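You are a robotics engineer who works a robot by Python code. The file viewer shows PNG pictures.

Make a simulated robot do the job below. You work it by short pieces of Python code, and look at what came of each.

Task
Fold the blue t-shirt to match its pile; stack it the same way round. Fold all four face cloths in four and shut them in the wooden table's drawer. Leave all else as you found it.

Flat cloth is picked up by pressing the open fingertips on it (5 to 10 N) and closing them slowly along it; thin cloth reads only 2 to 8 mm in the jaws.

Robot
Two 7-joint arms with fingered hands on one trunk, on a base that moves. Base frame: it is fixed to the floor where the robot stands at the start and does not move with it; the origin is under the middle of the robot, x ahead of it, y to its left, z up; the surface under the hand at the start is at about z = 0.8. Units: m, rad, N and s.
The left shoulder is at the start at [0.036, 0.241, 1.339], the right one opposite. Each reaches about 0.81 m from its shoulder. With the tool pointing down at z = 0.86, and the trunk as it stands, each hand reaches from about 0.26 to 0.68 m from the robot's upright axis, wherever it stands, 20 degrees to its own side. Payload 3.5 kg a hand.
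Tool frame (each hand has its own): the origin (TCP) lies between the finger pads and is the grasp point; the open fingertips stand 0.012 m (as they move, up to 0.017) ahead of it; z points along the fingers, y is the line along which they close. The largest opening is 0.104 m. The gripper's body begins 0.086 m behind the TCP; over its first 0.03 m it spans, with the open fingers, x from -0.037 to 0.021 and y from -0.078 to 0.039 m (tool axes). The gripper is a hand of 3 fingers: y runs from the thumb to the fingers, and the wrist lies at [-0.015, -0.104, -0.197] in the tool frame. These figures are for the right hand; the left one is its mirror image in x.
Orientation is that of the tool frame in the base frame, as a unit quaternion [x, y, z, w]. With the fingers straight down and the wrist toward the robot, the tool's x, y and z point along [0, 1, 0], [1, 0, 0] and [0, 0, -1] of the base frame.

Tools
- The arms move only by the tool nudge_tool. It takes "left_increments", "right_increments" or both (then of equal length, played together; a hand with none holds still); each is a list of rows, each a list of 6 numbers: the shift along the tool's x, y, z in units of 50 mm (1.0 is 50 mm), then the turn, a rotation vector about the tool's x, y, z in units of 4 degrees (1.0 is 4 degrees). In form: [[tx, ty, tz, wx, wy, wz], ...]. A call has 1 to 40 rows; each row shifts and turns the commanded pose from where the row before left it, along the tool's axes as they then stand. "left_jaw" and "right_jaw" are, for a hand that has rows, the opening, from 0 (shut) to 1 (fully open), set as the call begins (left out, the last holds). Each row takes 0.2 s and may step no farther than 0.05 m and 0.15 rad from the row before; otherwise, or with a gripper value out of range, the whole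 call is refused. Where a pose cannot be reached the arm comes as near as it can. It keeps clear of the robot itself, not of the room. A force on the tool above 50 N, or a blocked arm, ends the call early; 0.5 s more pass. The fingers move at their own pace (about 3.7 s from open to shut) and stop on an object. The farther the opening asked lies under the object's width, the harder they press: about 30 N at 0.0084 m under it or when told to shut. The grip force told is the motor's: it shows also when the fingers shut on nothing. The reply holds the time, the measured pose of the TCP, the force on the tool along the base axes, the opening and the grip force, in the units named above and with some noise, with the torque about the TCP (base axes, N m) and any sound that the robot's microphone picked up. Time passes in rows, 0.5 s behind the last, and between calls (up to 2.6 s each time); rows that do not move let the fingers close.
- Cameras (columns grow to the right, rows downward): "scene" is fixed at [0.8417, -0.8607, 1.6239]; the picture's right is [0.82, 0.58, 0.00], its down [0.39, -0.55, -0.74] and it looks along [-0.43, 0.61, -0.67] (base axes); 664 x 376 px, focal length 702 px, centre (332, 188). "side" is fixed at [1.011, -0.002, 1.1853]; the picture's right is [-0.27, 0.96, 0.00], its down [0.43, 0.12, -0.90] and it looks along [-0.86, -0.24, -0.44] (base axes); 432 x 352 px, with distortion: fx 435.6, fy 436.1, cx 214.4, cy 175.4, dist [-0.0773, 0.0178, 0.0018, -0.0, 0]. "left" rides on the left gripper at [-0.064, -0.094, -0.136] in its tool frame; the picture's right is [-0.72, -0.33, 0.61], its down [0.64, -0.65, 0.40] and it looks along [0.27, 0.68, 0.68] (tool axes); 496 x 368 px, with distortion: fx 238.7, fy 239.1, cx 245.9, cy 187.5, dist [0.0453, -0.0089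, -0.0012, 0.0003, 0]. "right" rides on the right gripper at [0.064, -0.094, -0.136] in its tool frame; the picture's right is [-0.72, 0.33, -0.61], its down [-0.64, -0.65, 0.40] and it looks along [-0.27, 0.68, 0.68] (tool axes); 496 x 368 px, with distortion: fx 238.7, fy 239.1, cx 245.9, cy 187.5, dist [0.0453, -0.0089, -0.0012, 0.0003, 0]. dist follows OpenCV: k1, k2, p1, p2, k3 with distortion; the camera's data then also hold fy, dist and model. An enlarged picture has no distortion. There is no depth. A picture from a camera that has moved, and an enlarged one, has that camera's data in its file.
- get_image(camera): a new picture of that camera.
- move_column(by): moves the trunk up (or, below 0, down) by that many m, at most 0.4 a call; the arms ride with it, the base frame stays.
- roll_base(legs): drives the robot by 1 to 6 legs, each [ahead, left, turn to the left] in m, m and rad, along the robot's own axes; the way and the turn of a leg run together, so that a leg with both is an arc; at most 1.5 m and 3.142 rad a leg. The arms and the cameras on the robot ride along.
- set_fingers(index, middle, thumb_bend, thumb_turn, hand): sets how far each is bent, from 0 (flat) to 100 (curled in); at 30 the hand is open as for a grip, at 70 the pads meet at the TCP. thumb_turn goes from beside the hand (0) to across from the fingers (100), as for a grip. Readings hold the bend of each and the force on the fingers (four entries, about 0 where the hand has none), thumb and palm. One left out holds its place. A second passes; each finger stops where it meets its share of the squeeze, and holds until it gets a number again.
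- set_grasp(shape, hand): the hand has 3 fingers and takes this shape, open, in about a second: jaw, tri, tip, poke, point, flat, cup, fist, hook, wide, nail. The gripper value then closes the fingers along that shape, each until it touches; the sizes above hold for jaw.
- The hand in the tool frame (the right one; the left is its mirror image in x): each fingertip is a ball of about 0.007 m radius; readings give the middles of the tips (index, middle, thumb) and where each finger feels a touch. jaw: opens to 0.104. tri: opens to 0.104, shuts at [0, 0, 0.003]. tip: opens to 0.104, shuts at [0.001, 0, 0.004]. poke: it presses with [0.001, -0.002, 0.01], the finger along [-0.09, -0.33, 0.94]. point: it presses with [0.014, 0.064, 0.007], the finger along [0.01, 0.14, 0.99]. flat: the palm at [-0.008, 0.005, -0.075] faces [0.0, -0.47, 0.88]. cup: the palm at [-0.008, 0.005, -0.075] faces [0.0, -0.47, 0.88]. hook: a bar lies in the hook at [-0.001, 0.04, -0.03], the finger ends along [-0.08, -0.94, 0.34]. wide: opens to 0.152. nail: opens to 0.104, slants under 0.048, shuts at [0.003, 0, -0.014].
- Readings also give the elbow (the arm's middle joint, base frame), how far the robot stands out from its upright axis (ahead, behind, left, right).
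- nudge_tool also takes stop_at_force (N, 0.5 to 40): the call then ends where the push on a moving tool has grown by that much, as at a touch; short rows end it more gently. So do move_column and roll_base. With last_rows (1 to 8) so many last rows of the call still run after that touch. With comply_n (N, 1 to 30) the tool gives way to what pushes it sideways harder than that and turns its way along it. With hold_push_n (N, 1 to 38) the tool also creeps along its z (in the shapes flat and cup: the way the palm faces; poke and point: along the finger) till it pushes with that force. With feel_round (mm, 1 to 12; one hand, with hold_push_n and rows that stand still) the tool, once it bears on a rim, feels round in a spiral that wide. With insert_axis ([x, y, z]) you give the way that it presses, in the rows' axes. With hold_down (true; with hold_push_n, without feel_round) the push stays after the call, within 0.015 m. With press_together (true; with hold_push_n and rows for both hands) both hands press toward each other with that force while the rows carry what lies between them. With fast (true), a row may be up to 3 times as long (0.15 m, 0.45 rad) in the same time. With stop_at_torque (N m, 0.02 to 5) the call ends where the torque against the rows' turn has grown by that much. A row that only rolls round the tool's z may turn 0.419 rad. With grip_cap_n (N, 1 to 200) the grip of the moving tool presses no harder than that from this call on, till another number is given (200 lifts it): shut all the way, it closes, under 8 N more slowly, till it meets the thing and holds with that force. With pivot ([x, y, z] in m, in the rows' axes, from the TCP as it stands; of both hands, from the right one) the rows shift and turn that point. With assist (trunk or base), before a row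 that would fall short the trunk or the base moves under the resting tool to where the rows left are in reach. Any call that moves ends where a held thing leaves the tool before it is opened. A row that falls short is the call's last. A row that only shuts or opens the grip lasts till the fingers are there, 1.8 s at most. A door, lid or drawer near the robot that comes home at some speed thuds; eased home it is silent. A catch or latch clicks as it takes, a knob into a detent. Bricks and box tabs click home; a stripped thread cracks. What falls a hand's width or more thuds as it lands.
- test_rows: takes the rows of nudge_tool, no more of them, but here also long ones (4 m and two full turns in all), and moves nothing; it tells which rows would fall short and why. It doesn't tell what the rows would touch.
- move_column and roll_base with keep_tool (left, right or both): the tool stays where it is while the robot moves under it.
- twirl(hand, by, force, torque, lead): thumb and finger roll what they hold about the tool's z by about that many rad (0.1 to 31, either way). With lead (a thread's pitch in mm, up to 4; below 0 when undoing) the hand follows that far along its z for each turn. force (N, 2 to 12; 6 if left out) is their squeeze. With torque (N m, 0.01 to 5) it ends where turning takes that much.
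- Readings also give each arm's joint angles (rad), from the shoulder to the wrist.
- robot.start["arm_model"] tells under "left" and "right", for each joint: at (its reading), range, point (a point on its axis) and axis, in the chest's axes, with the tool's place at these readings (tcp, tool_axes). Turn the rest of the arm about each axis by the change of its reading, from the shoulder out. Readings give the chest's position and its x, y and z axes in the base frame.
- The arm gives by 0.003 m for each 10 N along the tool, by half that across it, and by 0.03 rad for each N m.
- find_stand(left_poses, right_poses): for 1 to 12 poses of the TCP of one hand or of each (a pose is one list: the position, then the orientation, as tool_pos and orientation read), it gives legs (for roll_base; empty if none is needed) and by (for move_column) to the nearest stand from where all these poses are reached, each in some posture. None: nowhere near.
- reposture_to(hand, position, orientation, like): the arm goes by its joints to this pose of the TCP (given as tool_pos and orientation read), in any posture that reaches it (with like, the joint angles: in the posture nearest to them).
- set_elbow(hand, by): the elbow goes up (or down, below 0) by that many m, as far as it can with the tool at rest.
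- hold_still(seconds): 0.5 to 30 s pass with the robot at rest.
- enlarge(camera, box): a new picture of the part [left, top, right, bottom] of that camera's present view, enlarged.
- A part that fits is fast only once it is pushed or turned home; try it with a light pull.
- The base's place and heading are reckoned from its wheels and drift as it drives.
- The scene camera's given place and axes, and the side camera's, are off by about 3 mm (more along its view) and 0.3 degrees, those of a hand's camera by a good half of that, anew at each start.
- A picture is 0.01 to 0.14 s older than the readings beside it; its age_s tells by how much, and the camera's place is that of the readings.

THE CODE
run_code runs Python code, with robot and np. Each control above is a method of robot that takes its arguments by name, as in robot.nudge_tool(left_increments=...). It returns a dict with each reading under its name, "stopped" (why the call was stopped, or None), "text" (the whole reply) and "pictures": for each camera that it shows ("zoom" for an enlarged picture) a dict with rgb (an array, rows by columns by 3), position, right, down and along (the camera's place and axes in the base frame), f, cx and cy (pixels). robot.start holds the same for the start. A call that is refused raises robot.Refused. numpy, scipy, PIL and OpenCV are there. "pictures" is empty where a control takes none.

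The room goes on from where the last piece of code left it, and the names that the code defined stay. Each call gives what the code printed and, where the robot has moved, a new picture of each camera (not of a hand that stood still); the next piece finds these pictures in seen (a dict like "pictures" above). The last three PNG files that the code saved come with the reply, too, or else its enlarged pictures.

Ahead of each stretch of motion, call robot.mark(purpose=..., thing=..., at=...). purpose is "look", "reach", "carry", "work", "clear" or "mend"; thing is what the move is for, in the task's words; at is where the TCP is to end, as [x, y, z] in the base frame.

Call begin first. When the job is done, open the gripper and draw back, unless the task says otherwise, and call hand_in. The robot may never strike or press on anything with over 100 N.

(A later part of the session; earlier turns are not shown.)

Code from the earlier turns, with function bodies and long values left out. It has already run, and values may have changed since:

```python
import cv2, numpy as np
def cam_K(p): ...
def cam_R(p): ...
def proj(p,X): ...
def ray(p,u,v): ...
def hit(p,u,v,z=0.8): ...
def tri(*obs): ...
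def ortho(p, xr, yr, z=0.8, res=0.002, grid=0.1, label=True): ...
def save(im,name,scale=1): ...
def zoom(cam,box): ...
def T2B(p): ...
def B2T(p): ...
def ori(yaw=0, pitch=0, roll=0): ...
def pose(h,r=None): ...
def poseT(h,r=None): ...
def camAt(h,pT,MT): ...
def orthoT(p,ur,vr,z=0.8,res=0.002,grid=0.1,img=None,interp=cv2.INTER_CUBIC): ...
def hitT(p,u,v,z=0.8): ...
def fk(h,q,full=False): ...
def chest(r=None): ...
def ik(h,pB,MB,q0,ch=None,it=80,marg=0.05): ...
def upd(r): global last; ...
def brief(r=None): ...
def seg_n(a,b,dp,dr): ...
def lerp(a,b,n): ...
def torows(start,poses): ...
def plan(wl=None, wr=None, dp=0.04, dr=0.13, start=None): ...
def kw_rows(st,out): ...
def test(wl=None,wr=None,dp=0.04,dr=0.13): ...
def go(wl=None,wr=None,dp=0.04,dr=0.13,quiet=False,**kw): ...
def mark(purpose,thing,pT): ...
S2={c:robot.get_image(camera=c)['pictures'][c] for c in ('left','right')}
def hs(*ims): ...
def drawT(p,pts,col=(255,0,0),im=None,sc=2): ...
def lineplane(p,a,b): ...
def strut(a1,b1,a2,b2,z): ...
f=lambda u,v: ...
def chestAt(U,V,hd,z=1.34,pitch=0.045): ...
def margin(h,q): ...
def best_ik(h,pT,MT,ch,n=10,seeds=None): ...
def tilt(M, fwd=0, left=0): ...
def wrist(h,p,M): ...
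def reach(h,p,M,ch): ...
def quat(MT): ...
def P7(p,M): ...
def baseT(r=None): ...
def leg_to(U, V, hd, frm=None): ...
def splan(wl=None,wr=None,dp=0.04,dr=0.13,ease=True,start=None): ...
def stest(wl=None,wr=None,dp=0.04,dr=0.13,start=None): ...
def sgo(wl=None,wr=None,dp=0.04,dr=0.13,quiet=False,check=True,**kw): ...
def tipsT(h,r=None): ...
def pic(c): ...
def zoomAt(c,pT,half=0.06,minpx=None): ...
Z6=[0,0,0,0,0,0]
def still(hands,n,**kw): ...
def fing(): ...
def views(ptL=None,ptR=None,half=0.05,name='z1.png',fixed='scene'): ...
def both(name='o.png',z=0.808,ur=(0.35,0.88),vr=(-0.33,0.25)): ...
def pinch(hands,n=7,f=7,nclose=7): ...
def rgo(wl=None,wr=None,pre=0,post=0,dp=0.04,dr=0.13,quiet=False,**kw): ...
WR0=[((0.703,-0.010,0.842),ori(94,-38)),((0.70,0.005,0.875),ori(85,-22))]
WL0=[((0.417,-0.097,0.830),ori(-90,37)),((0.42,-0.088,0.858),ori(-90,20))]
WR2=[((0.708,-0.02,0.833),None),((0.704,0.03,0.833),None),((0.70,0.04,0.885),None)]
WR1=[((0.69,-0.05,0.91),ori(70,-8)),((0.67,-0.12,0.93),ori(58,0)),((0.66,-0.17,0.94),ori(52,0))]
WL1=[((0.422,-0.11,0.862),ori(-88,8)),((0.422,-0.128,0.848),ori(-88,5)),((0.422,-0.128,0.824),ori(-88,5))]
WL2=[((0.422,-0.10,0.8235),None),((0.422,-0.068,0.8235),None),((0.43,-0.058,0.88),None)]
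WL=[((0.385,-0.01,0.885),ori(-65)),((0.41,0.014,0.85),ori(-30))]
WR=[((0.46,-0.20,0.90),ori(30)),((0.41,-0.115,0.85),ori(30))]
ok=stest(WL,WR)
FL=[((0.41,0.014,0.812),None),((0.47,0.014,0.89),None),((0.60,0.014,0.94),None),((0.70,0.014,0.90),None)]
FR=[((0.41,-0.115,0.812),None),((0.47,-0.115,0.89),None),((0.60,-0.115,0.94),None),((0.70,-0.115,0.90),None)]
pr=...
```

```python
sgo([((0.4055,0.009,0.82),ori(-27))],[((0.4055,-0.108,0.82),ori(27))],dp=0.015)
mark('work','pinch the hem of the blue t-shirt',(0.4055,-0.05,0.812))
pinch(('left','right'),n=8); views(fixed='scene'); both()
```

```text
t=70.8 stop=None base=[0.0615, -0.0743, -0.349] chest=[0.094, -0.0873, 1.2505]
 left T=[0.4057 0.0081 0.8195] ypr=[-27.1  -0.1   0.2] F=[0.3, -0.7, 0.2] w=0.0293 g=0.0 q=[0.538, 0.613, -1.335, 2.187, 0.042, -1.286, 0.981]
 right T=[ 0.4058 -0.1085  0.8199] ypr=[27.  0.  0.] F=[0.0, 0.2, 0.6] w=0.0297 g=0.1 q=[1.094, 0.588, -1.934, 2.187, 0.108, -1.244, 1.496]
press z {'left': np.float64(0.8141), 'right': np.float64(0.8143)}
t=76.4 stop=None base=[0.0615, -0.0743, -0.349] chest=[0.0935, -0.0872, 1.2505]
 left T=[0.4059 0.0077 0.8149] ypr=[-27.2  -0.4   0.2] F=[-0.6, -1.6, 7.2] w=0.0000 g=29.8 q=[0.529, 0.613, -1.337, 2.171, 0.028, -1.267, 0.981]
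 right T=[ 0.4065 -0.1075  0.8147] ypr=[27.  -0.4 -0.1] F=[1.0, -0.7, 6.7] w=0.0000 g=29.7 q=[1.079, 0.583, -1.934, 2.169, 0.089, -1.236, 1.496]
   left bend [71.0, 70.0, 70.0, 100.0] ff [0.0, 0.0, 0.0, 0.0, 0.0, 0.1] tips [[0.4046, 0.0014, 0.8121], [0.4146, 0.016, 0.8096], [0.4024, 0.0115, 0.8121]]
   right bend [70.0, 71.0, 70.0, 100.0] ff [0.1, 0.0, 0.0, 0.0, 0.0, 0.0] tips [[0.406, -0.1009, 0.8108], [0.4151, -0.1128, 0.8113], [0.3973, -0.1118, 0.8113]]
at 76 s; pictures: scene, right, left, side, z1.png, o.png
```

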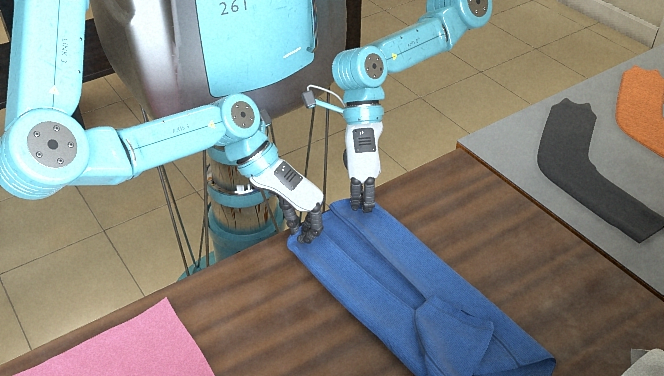

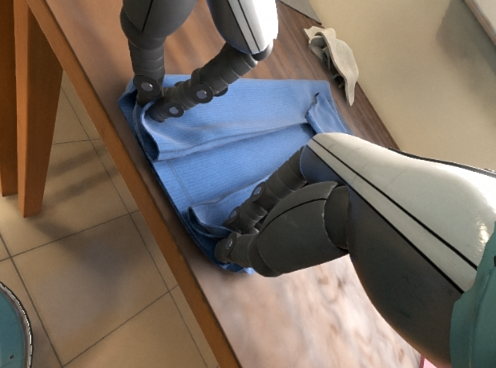

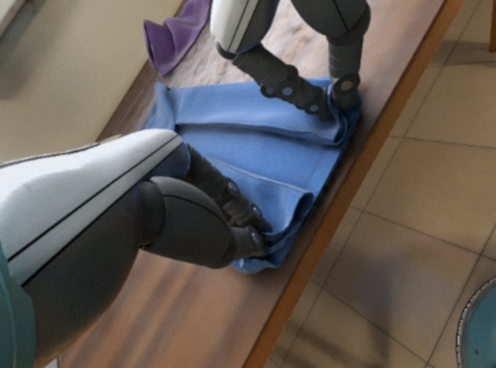

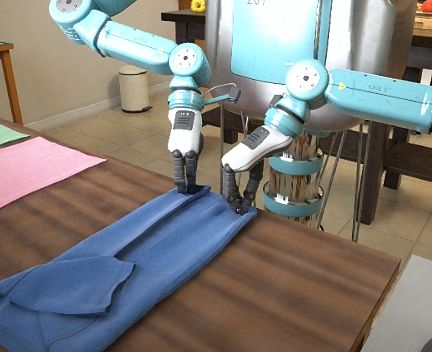

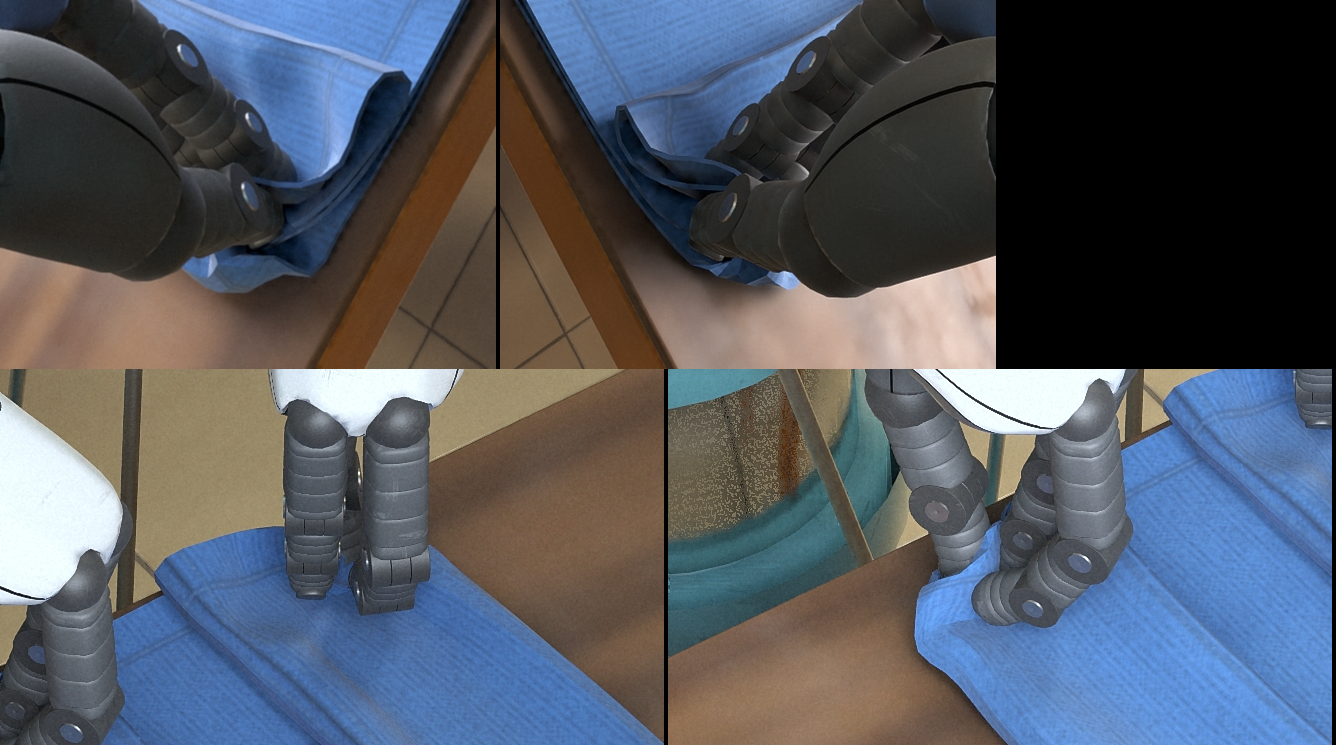

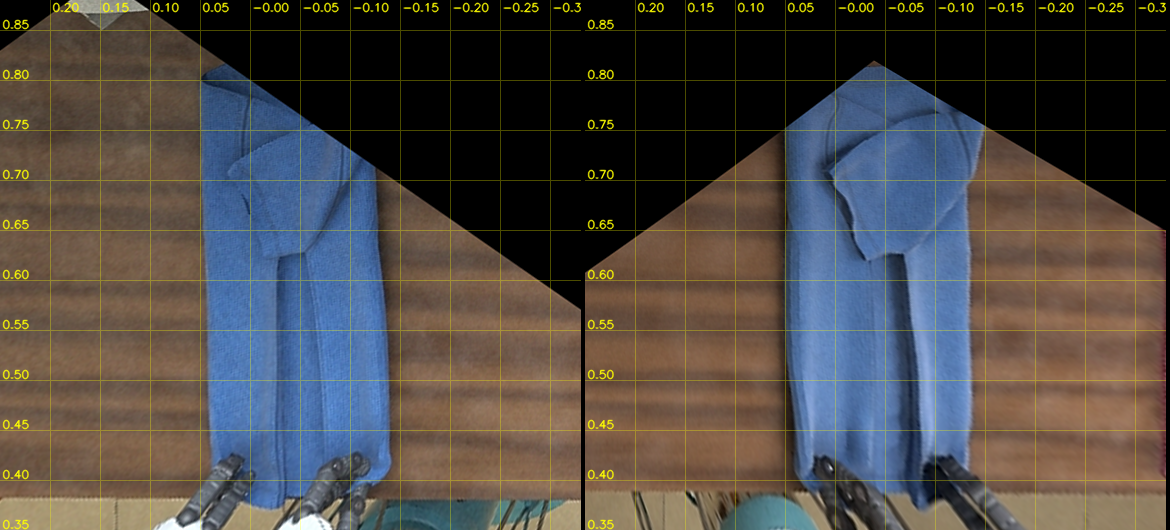

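```python
mark('work','fold the blue t-shirt in half',(0.50,-0.048,0.925))
WL=[((0.415,0.010,0.85),ori(-25)),((0.45,0.013,0.895),ori(-23)),((0.50,0.015,0.928),ori(-22))]
WR=[((0.415,-0.108,0.85),ori(25)),((0.45,-0.108,0.895),ori(23)),((0.50,-0.107,0.928),ori(22))]
sgo(WL,WR,dp=0.02); fing()
za=zoomAt('scene',(0.5,-0.048,0.87),0.11); zb=zoomAt('side',(0.5,-0.048,0.87),0.11)
save(hs(za['rgb'],zb['rgb']),'z1.png',1.4)
```

```text
t=78.7 stop=None base=[0.0615, -0.0743, -0.349] chest=[0.0939, -0.0872, 1.2513]
 left T=[0.5007 0.0158 0.9252] ypr=[-22.1   0.5  -0.2] F=[-0.5, -0.8, 0.0] w=0.0000 g=30.2 q=[0.805, 0.546, -1.101, 2.161, 0.424, -1.491, 0.883]
 right T=[ 0.5004 -0.1077  0.9241] ypr=[21.8  0.6  0. ] F=[0.0, 0.4, -0.2] w=0.0000 g=30.0 q=[1.358, 0.593, -1.71, 2.145, 0.564, -1.267, 1.346]
   left bend [71.0, 70.0, 70.0, 100.0] ff [0.1, 0.0, 0.0, 0.1, 0.1, 0.0] tips [[0.4984, 0.0105, 0.9217], [0.5098, 0.0234, 0.9205], [0.4987, 0.0204, 0.922]]
   right bend [70.0, 71.0, 70.0, 100.0] ff [0.0, 0.0, 0.0, 0.1, 0.0, 0.0] tips [[0.5004, -0.101, 0.9202], [0.5084, -0.1138, 0.9205], [0.4907, -0.1111, 0.9209]]
at 79 s; pictures: scene, right, left, side, z1.png
```

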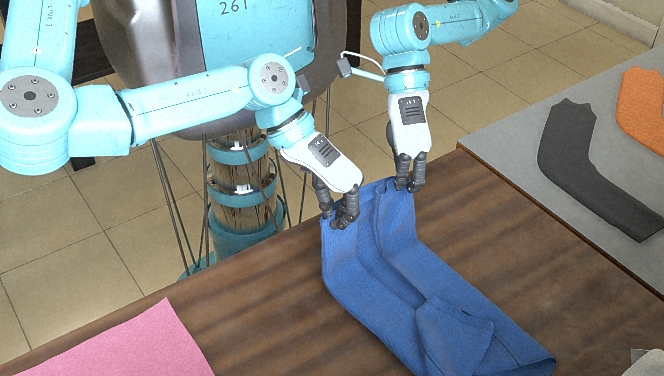

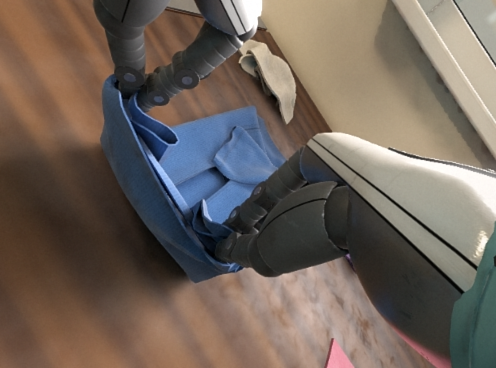

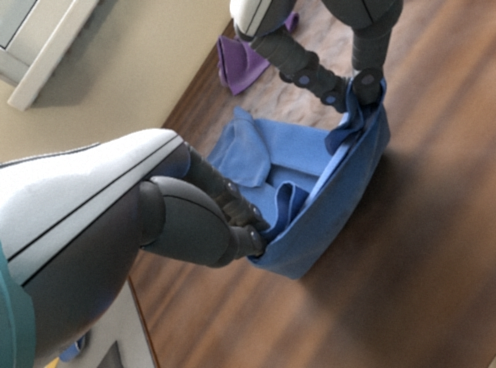

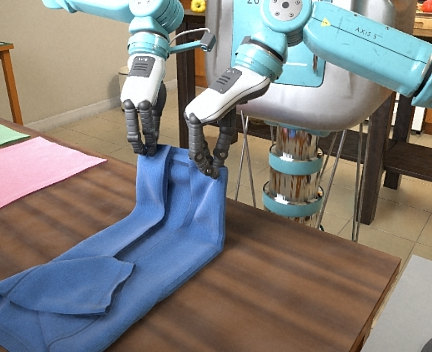

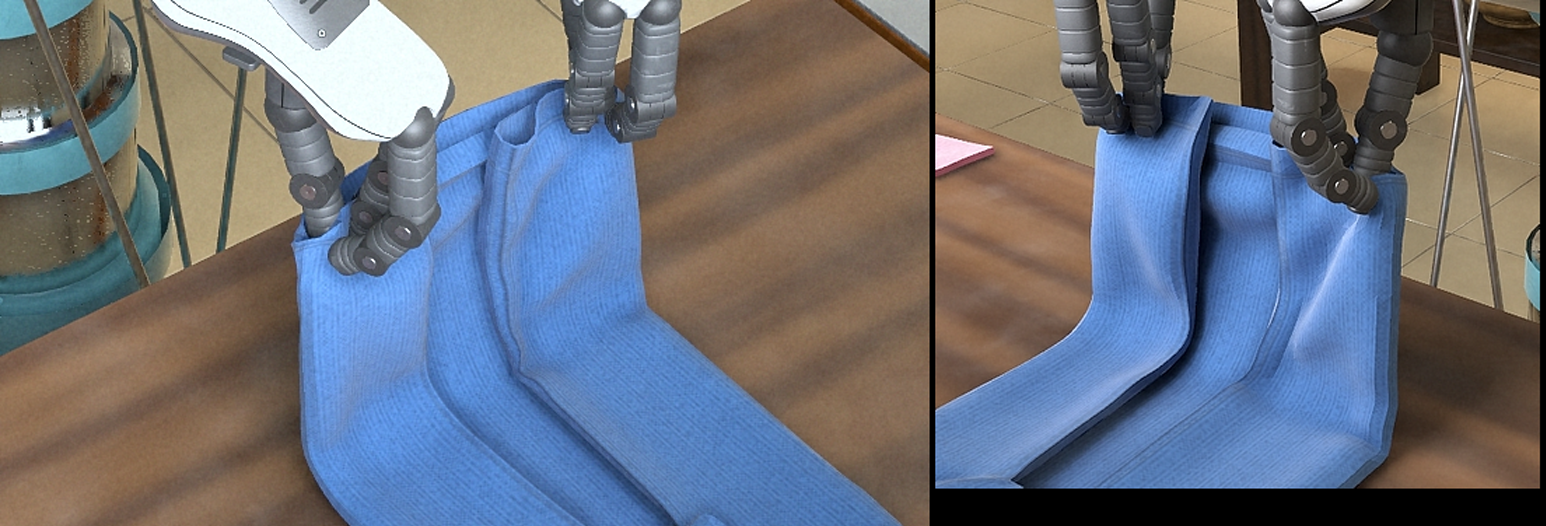

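```python
mark('work','fold the blue t-shirt in half',(0.80,-0.04,0.85))
sgo([((0.55,0.017,0.955),ori(-22,-4)),((0.60,0.019,0.965),ori(-22,-8))],[((0.55,-0.105,0.955),ori(22,-4)),((0.60,-0.103,0.965),ori(22,-8))],dp=0.022)
r=upd(robot.roll_base(legs=[[0.105,0,0]])); brief(); print(baseT())
WL=[((0.755,0.022,0.915),ori(-22,-12)),((0.785,0.023,0.875),ori(-22,-14))]
WR=[((0.755,-0.10,0.915),ori(22,-12)),((0.785,-0.099,0.875),ori(22,-14))]
stest(WL+[((0.806,0.023,0.842),ori(-22,-14)),((0.83,0.023,0.87),ori(-22,0))],WR+[((0.806,-0.099,0.842),ori(22,-14)),((0.83,-0.099,0.87),ori(22,0))],dp=0.02)
sgo(WL,WR,dp=0.02)
pl,pr=pic('left'),pic('right')
save(hs(orthoT(pl,(0.65,0.92),(-0.18,0.1),z=0.806,res=0.0005,grid=0.05),orthoT(pr,(0.65,0.92),(-0.18,0.1),z=0.806,res=0.0005,grid=0.05)),'z1.png'); both()
```

```text
t=81.5 stop=None base=[0.0615, -0.0743, -0.349] chest=[0.0938, -0.0871, 1.2516]
 left T=[0.5999 0.0199 0.9647] ypr=[-21.8   8.1   0.2] F=[0.7, -0.4, 0.6] w=0.0000 g=30.7 q=[1.051, 0.387, -0.997, 1.71, 0.71, -1.51, 0.634]
 right T=[ 0.5994 -0.1024  0.9652] ypr=[22.2  7.9  0.2] F=[-1.1, 0.5, -0.1] w=0.0000 g=30.5 q=[1.506, 0.459, -1.607, 1.688, 1.009, -1.159, 0.956]
t=83.1 stop=None base=[0.1582, -0.11, -0.351] chest=[0.1921, -0.1229, 1.2515]
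 left T=[0.7042 0.0199 0.9641] ypr=[-21.8   8.1   0.2] F=[-0.1, 0.1, 0.4] w=0.0000 g=29.8 q=[1.049, 0.387, -0.997, 1.712, 0.709, -1.508, 0.634]
 right T=[ 0.7043 -0.1026  0.9642] ypr=[22.1  7.9  0.2] F=[-0.2, 0.5, -0.1] w=0.0000 g=29.8 q=[1.506, 0.459, -1.609, 1.686, 1.009, -1.159, 0.955]
(np.float64(0.18636727708580075), np.float64(-0.048933404046973536), np.float64(-0.010818609091891222))
12 rows: ['every row is in reach']
t=85.5 stop=None base=[0.1586, -0.1101, -0.351] chest=[0.1917, -0.1228, 1.2516]
 left T=[0.7848 0.0235 0.8756] ypr=[-21.9  13.7  -0. ] F=[0.5, 0.3, 0.4] w=0.0000 g=29.8 q=[1.11, 0.152, -1.018, 0.983, 0.754, -1.206, 0.302]
 right T=[ 0.7846 -0.099   0.8752] ypr=[22.1 13.9 -0.2] F=[-0.8, 0.3, 0.4] w=0.0000 g=29.6 q=[1.365, 0.147, -1.588, 0.916, 1.176, -0.981, 0.487]
at 87 s; pictures: scene, right, left, side, z1.png, o.png
```

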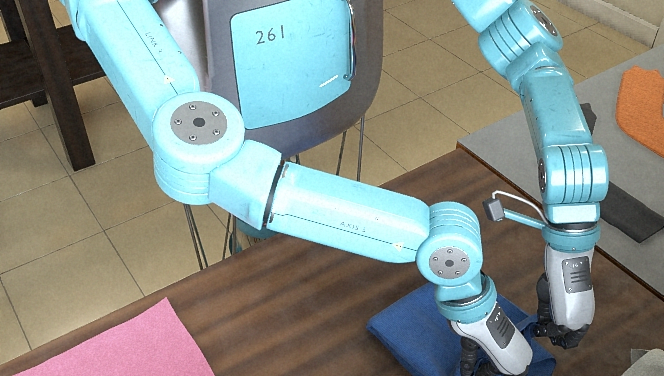

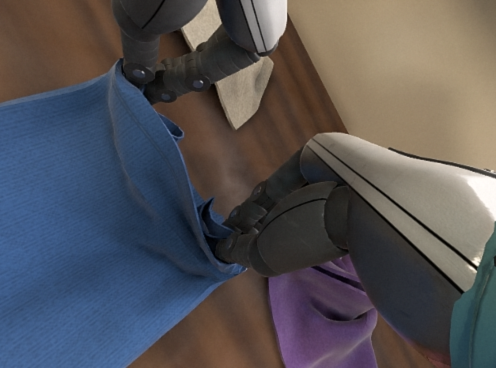

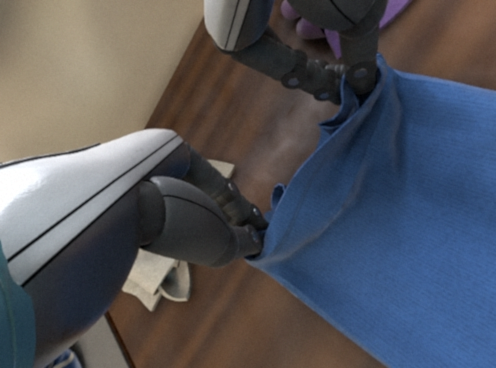

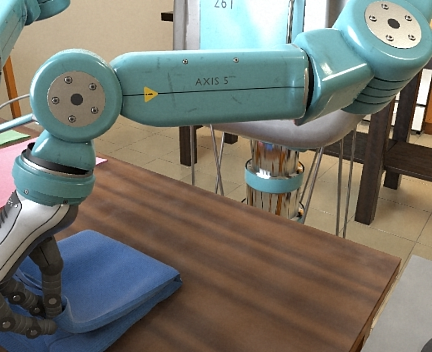

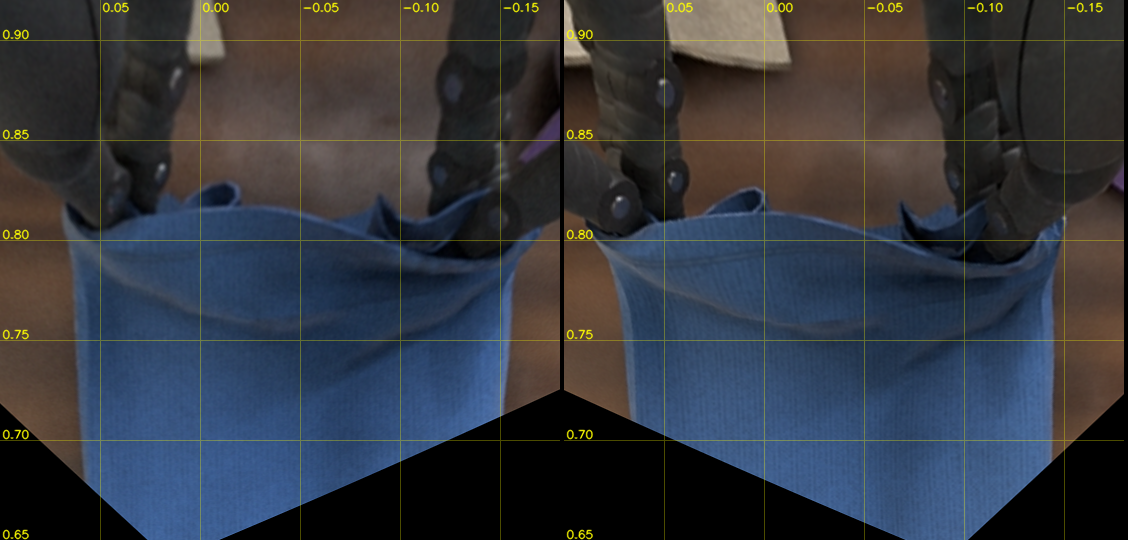

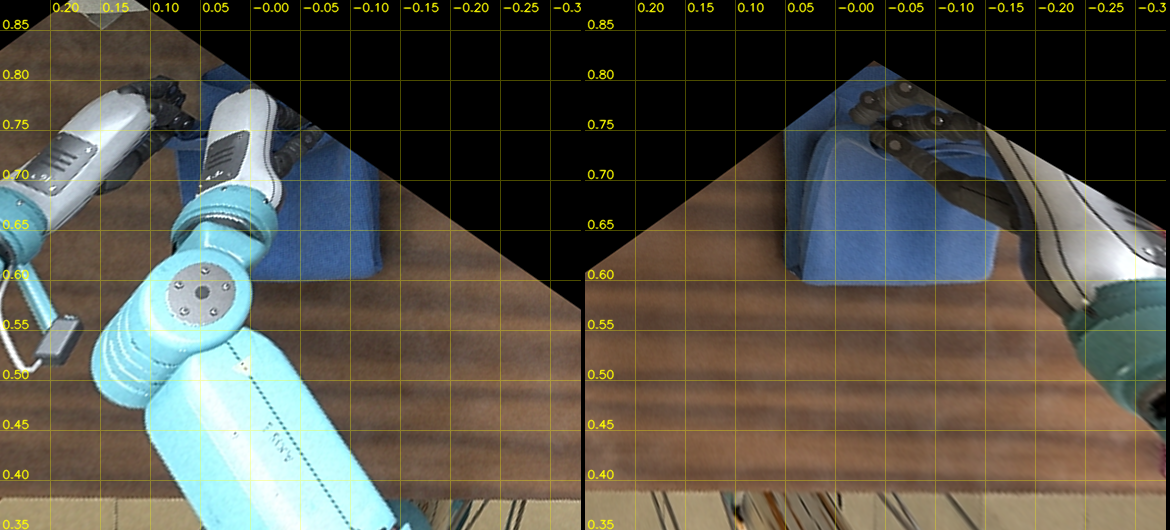

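```python
sgo([((0.799,0.0235,0.855),ori(-22,-14)),((0.806,0.0235,0.840),ori(-22,-14))],[((0.799,-0.099,0.855),ori(22,-14)),((0.806,-0.099,0.842),ori(22,-14))],dp=0.015)
mark('clear','the hem of the blue t-shirt',(0.82,-0.04,0.92))
WL=[((0.818,0.0235,0.848),ori(-22,-10)),((0.835,0.03,0.875),ori(-22,-2)),((0.80,0.09,0.95),ori(-25,0))]
WR=[((0.818,-0.099,0.850),ori(22,-10)),((0.835,-0.105,0.877),ori(22,-2)),((0.80,-0.165,0.95),ori(25,0))]
rgo(WL,WR,pre=3,dp=0.02,left_jaw=0.16,right_jaw=0.16)
pl,pr=pic('left'),pic('right')
save(hs(orthoT(pl,(0.57,0.9),(-0.18,0.1),z=0.82,res=0.0006,grid=0.05),orthoT(pr,(0.57,0.9),(-0.18,0.1),z=0.82,res=0.0006,grid=0.05)),'z1.png'); both()
save(hs(zoom('side',(0,215,190,352))['rgb'],zoom('scene',(350,250,580,376))['rgb']),'z2.png',1.4)
```

```text
t=89.4 stop=None base=[0.1586, -0.1101, -0.351] chest=[0.1915, -0.1227, 1.2516]
 left T=[0.8055 0.0227 0.8402] ypr=[-21.9  14.2   0. ] F=[0.8, -0.5, 0.1] w=0.0000 g=30.0 q=[1.15, 0.007, -1.004, 0.607, 0.784, -1.038, 0.138]
 right T=[ 0.8056 -0.0992  0.8422] ypr=[22.2 14.2  0.2] F=[-0.8, 0.4, 0.6] w=0.0000 g=30.5 q=[1.302, -0.035, -1.527, 0.501, 1.26, -0.89, 0.215]
t=93.5 stop=None base=[0.1586, -0.1101, -0.351] chest=[0.1918, -0.1228, 1.2519]
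 left T=[0.8001 0.0903 0.949 ] ypr=[-25.1   0.1   0. ] F=[-0.1, -0.2, -0.7] w=0.0181 g=0.1 q=[1.07, 0.464, -0.93, 1.388, 0.815, -1.145, 0.271]
 right T=[ 0.7994 -0.1645  0.9498] ypr=[24.7  0.  -0.2] F=[0.4, 0.0, 0.2] w=0.0169 g=0.0 q=[1.464, 0.515, -1.597, 1.377, 1.07, -0.852, 0.599]
at 93 s; pictures: scene, right, left, side, z1.png, o.png, z2.png
```

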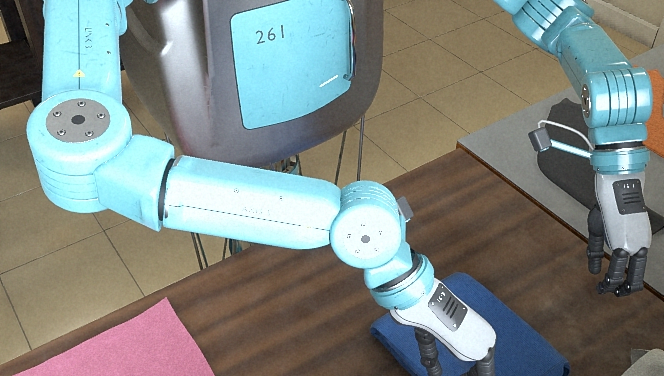

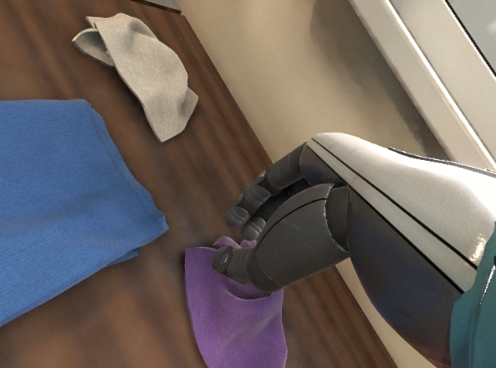

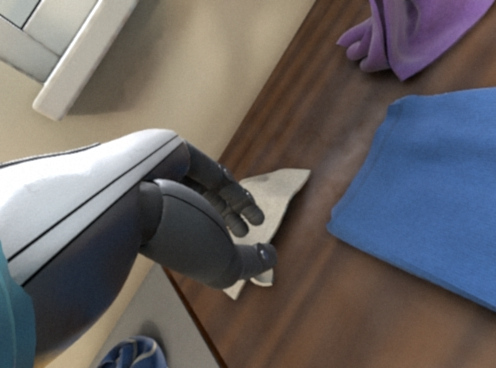

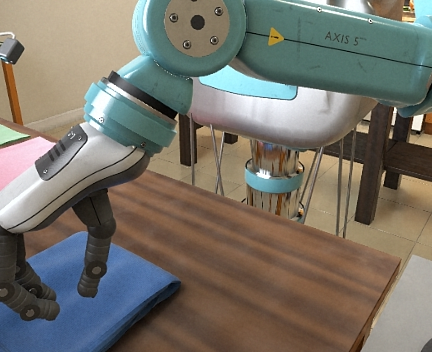

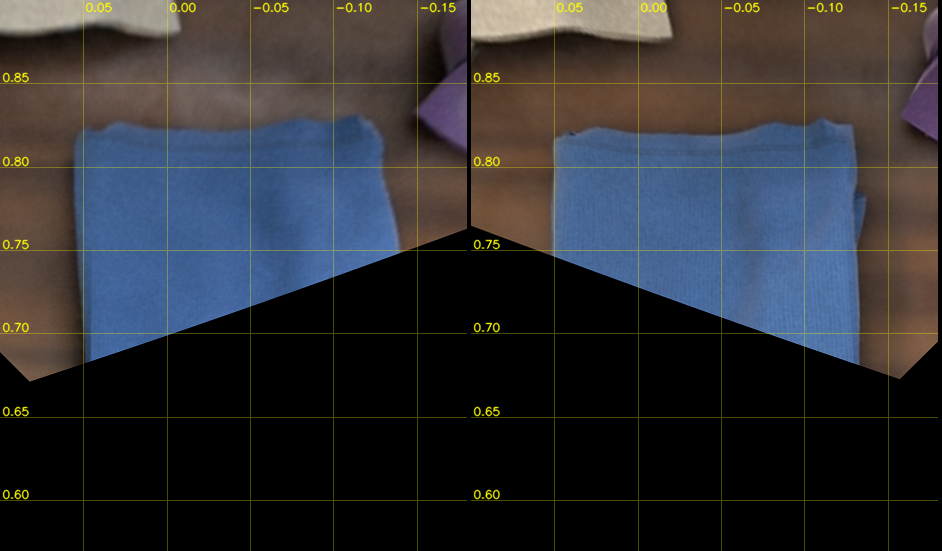

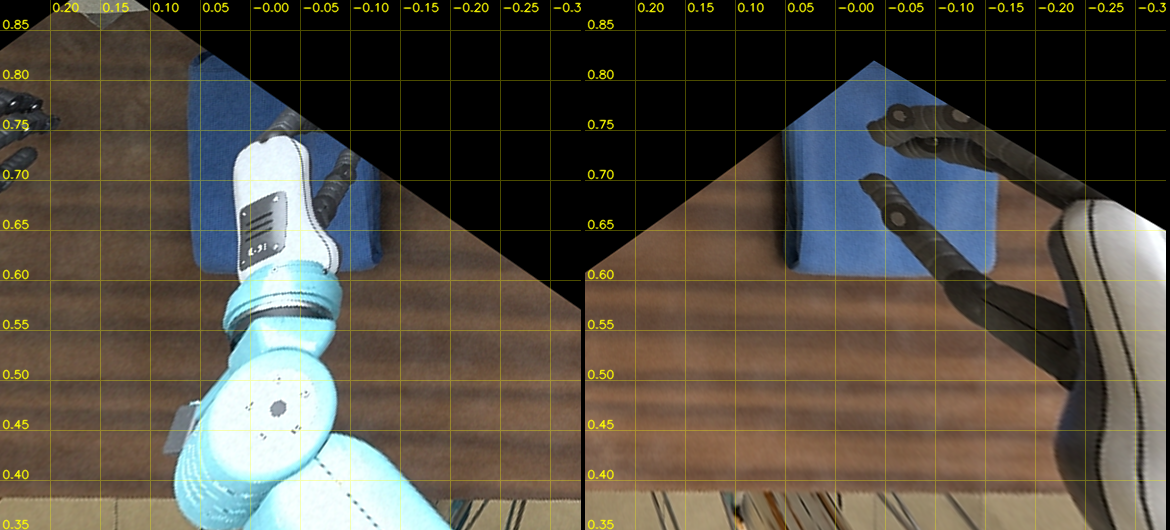

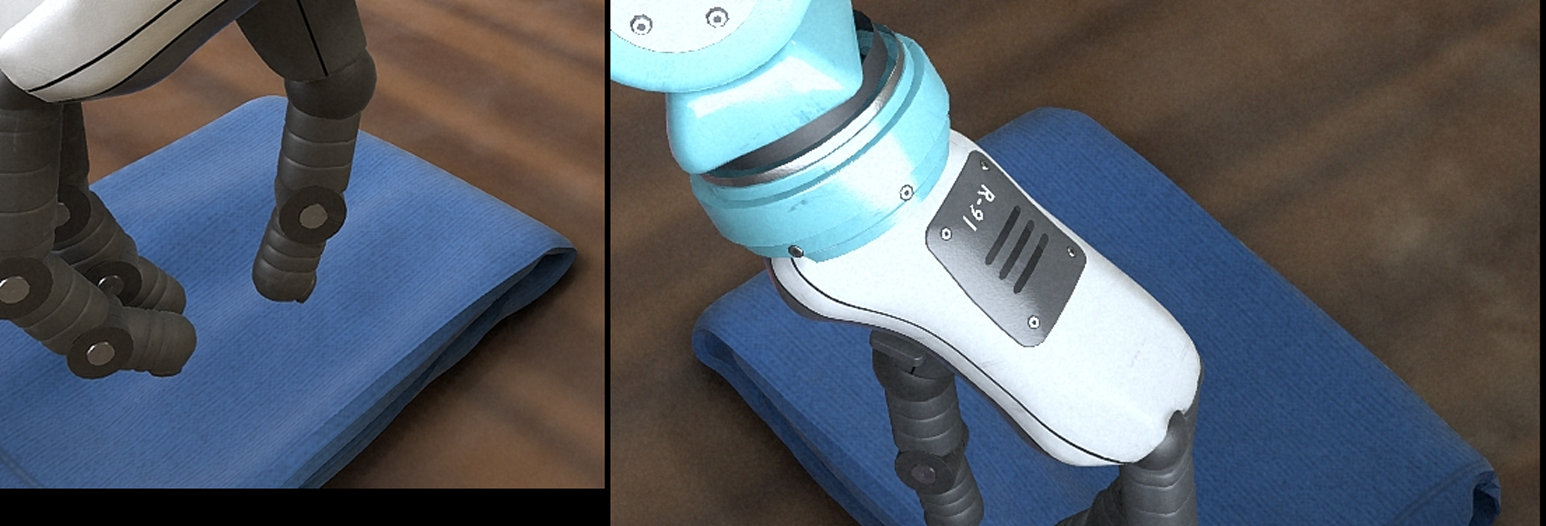

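```python
def spinpath(c0,c1,y0,y1,z,n=6):
    out=[]
    for i in range(1,n+1):
        s=i/n; t=min(1,s*1.6); t=t*(2-t) if False else t
        out.append(((c0[0]+(c1[0]-c0[0])*t,c0[1]+(c1[1]-c0[1])*t,z),ori(y0+(y1-y0)*s)))
    return out
c0=(0.715,-0.041)
for y0,y1,c1 in [(90,-90,(0.60,-0.08)),(110,-70,(0.60,-0.08)),(120,-60,(0.60,-0.08)),(-60,120,(0.58,-0.06)),(-90,90,(0.58,-0.06))]:
    WR=[((0.74,-0.09,0.90),ori((25+y0)/2)),((c0[0],c0[1],0.85),ori(y0)),((c0[0],c0[1],0.825),ori(y0))]+spinpath(c0,c1,y0,y1,0.825)
    WL=[((0.72,0.2,0.97),ori(-25))]+[((0.68,0.27,0.98),ori(-25))]*(len(WR)-1)
    st,out=plan(WL,WR,dp=0.1,dr=0.2); print(y0,y1,len(out['right']),[x for x in robot.test_rows(**kw_rows(st,out))['text'].split('\n') if 'fingertips' not in x])
# window sill
X,e=tri((S2['left'],171,120),(pl,57,119)); print('sill corner',B2T(X),e)
X,e=tri((S2['left'],163,110),(pl,33,106)); print('sill corner top',B2T(X),e)
```

```text
90 -90 25 ['every row is in reach']
110 -70 27 ['right hand would fall short: row 9 (row 9: the arm is stretched; short by 0.02 m and 0.0 rad; another posture of the arm reaches the last pose; with assist the robot looks for a place from which the rows are in reach)']
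120 -60 29 ['right hand would fall short: row 10, 11, 12 (row 10: the arm is stretched; short by 0.013 m and 0.157 rad; another posture of the arm reaches the last pose; with assist the robot looks for a place from which the rows are in reach)']
-60 120 27 ['every row is in reach']
-90 90 30 ['right hand would fall short: row 10, 11, 12, 13, 14 (row 10: joint 2 at its end (1 is at the shoulder); short by 0.007 m and 0.087 rad; another posture of the arm reaches the last pose; with assist the robot looks for a place from which the rows are in reach)']
sill corner [1.10589222 0.10584511 1.05475437] [0.003053339218421175, 0.003053339218421196]
sill corner top [1.13190701 0.10211776 1.08085902] [0.008409736950181877, 0.008409736950181945]
at 93 s; pictures: scene, side
```

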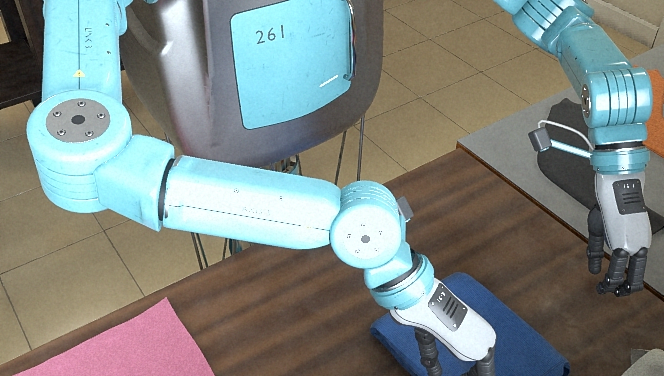

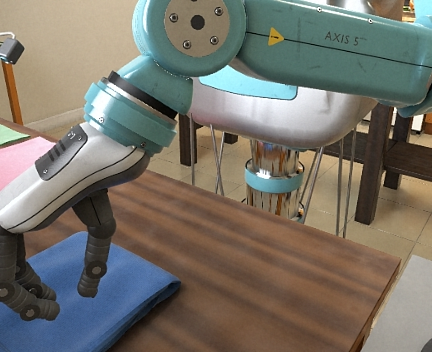

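```python
mark('reach','the folded blue t-shirt, to turn it round',(0.715,-0.041,0.83))
WR=[((0.75,-0.10,0.915),ori(60)),((0.715,-0.041,0.86),ori(90)),((0.715,-0.041,0.836),ori(90))]
WL=[((0.74,0.17,0.96),ori(-25)),((0.68,0.25,0.97),ori(-25)),((0.67,0.26,0.97),ori(-25))]
rgo(WL,WR,dp=0.03,post=4,right_jaw=1.0)
still(('right',),9,hold_push_n=4); brief(); fing()
save(hs(zoomAt('side',(0.715,-0.041,0.82),0.1)['rgb'],zoomAt('scene',(0.715,-0.041,0.82),0.1)['rgb']),'z1.png',1.3)
```

```text
t=96.3 stop=None base=[0.1586, -0.1101, -0.351] chest=[0.1917, -0.1227, 1.2516]
 left T=[0.6705 0.2603 0.9699] ypr=[-25.1   0.1   0. ] F=[0.1, -0.5, 0.3] w=0.0181 g=0.0 q=[0.745, 1.166, -0.737, 1.955, 1.122, -1.018, 0.229]
 right T=[ 0.715  -0.041   0.8363] ypr=[90.1 -0.  -0.1] F=[0.1, 0.1, 0.8] w=0.0970 g=0.0 q=[1.203, 0.136, -1.457, 0.843, 1.784, -0.929, -1.114]
t=98.7 stop=None base=[0.1586, -0.1101, -0.351] chest=[0.1917, -0.1227, 1.2516]
 left T=[0.6705 0.2603 0.9699] ypr=[-25.1   0.1   0. ] F=[0.3, -0.3, 0.2] w=0.0181 g=0.1 q=[0.745, 1.166, -0.737, 1.955, 1.122, -1.019, 0.229]
 right T=[ 0.7156 -0.0409  0.8258] ypr=[90.  -0.  -0.1] F=[-0.2, 0.1, 1.0] w=0.0969 g=0.0 q=[1.183, 0.112, -1.447, 0.789, 1.787, -0.927, -1.154]
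   left bend [64.0, 64.0, 63.0, 100.0] ff [0.0, 0.1, 0.0, 0.1, 0.0, 0.0] tips [[0.6814, 0.2479, 0.9665], [0.6901, 0.2641, 0.9665], [0.6561, 0.2676, 0.967]]
   right bend [33.0, 30.0, 34.0, 97.0] ff [0.1, 0.0, 0.1, 0.0, 0.1, 0.0] tips [[0.7092, 0.0132, 0.8218], [0.7268, 0.0176, 0.8234], [0.7164, -0.1006, 0.8243]]
at 99 s; pictures: scene, right, left, side, z1.png
```

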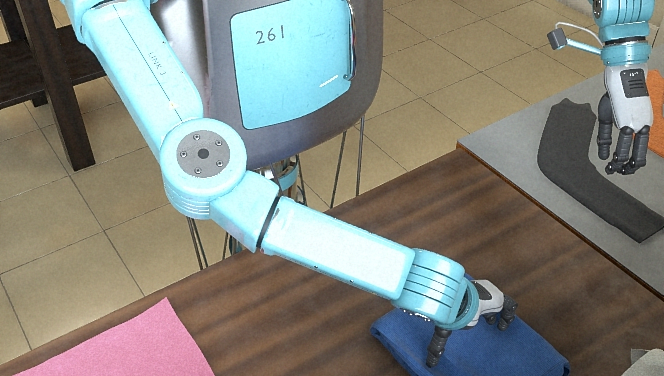

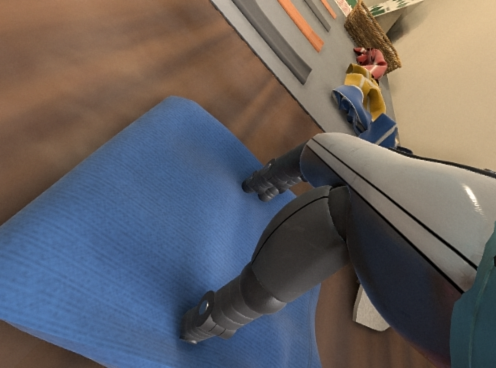

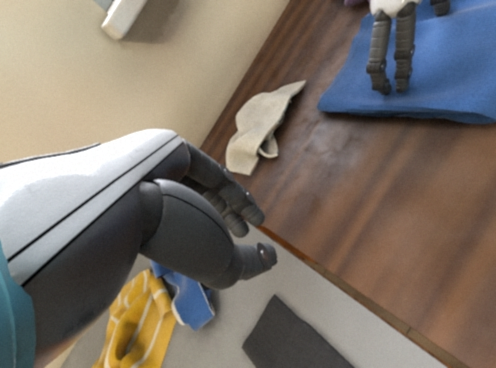

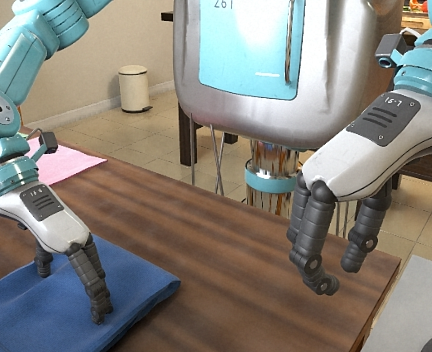

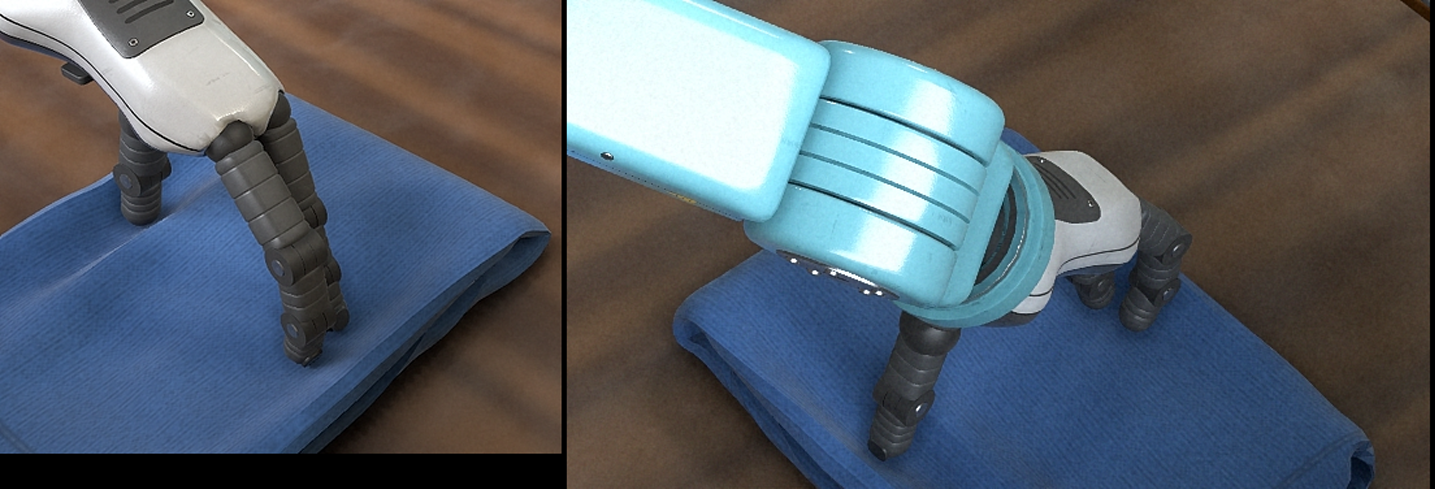

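```python
mark('work','turn the folded blue t-shirt round',(0.62,-0.07,0.82))
still(('right',),7,hold_push_n=4); brief()
z=poseT('right')[0][2]
rgo(None,[((0.665,-0.052,z),ori(65)),((0.625,-0.068,z),ori(30))],dp=0.015,dr=0.08,hold_push_n=4); fing()
both(z=0.815)
```

```text
t=101.5 stop=None base=[0.1586, -0.1101, -0.351] chest=[0.1916, -0.1227, 1.2516]
 left T=[0.6704 0.2602 0.9699] ypr=[-25.1   0.1   0. ] F=[-0.2, -0.6, -0.1] w=0.0181 g=0.0 q=[0.745, 1.166, -0.737, 1.955, 1.122, -1.019, 0.229]
 right T=[ 0.7158 -0.0409  0.8213] ypr=[90.  -0.  -0.1] F=[-0.1, -0.1, 2.0] w=0.0939 g=0.0 q=[1.175, 0.103, -1.443, 0.766, 1.789, -0.927, -1.173]
t=105.2 stop=None base=[0.1586, -0.1101, -0.351] chest=[0.1916, -0.1227, 1.2516]
 left T=[0.6705 0.2603 0.9699] ypr=[-25.1   0.1   0. ] F=[0.1, 0.1, 0.2] w=0.0181 g=0.0 q=[0.745, 1.166, -0.737, 1.955, 1.122, -1.019, 0.229]
 right T=[ 0.6249 -0.0669  0.82  ] ypr=[30.4 -0.5  0.1] F=[1.8, 0.1, 3.9] w=0.0893 g=0.2 q=[0.895, 0.449, -1.438, 1.778, 0.344, -1.059, 0.93]
   left bend [64.0, 64.0, 63.0, 100.0] ff [0.1, 0.0, 0.1, 0.1, 0.0, 0.0] tips [[0.6814, 0.2479, 0.9665], [0.6901, 0.2641, 0.9665], [0.6561, 0.2676, 0.967]]
   right bend [36.0, 31.0, 38.0, 97.0] ff [0.1, 0.0, 0.0, 0.0, 0.0, 0.0] tips [[0.665, -0.0359, 0.8167], [0.6802, -0.0477, 0.8171], [0.5768, -0.0942, 0.8184]]
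at 106 s; pictures: scene, right, side, o.png
```

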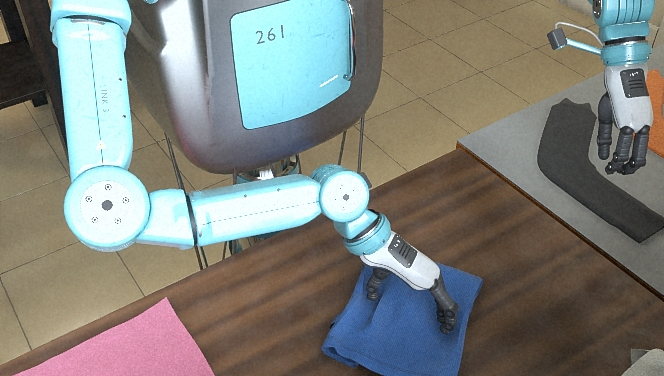

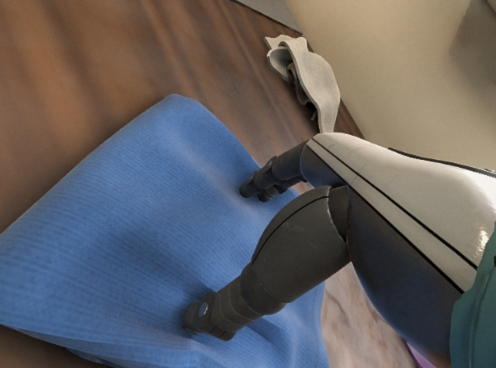

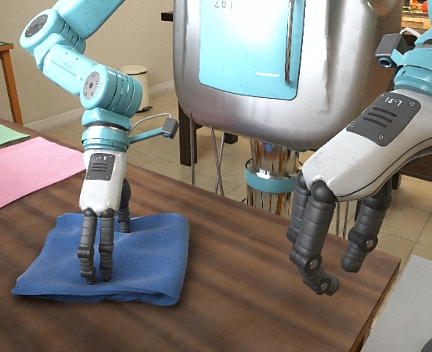

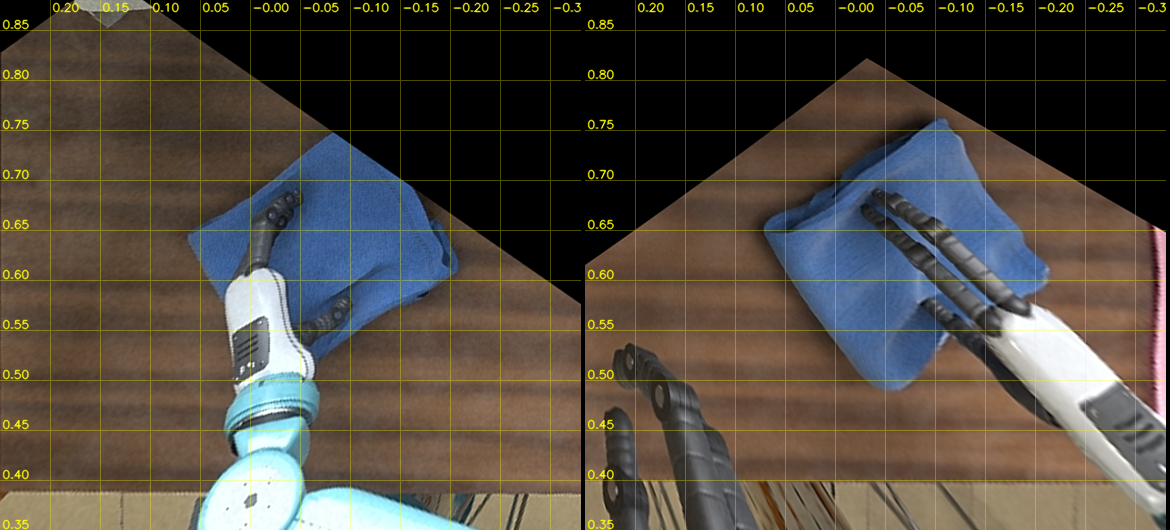

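```python
z=poseT('right')[0][2]
rgo(None,[((0.605,-0.078,z),ori(-10)),((0.60,-0.08,z),ori(-50)),((0.60,-0.08,z),ori(-91))],dp=0.015,dr=0.10,hold_push_n=3); fing()
mark('clear','the folded blue t-shirt',(0.63,-0.13,0.90))
rgo(None,[((0.60,-0.08,0.862),ori(-91)),((0.62,-0.12,0.91),ori(-45))],dp=0.025)
both(z=0.815)
save(hs(zoomAt('side',(0.6,-0.08,0.82),0.11)['rgb'],zoomAt('scene',(0.6,-0.08,0.82),0.13)['rgb']),'z1.png',1.3)
```

```text
t=111.8 stop=None base=[0.1586, -0.1102, -0.351] chest=[0.1916, -0.1228, 1.2519]
 left T=[0.6705 0.2602 0.9699] ypr=[-25.1   0.1   0. ] F=[0.2, 0.2, 0.6] w=0.0181 g=0.1 q=[0.745, 1.166, -0.738, 1.953, 1.121, -1.018, 0.229]
 right T=[ 0.6003 -0.0811  0.8212] ypr=[-61.8   0.   -0.3] F=[0.5, 0.4, 3.1] w=0.0882 g=0.1 q=[0.476, -0.175, -0.892, 1.421, -0.45, -2.012, 1.789]
   left bend [64.0, 64.0, 63.0, 100.0] ff [0.1, 0.0, 0.1, 0.0, 0.1, 0.1] tips [[0.6814, 0.2478, 0.9665], [0.6901, 0.264, 0.9665], [0.6562, 0.2675, 0.967]]
   right bend [38.0, 31.0, 38.0, 97.0] ff [0.0, 0.0, 0.1, 0.1, 0.1, 0.0] tips [[0.6276, -0.1196, 0.8164], [0.6175, -0.1372, 0.8178], [0.5766, -0.0301, 0.8203]]
Traceback (most recent call last):
  File "code39", line 5, in <module>
    rgo(None,[((0.60,-0.08,0.862),ori(-91)),((0.62,-0.12,0.91),ori(-45))],dp=0.025)
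    ~~~^^^^^^^^^^^^^^^^^^^^^^^^^^^^^^^^^^^^^^^^^^^^^^^^^^^^^^^^^^^^^^^^^^^^^^^^^^^^
  File "code29", line 5, in rgo
    if 'every row is in reach' not in t: raise RuntimeError(t)
                                         ^^^^^^^^^^^^^^^^^^^^^
RuntimeError: right hand would fall short: row 1, 2, 3, 4, 5 (row 1: the arm would meet the robot's body; short by 0.006 m and 0.07 rad; another posture of the arm reaches the last pose; with assist the robot looks for a place from which the rows are in reach)
right fingertips at the last pose, as now bent (base frame): [[0.565, -0.366, 0.903], [0.555, -0.383, 0.904], [0.52, -0.273, 0.907]]
at 112 s; pictures: scene, right, side
```

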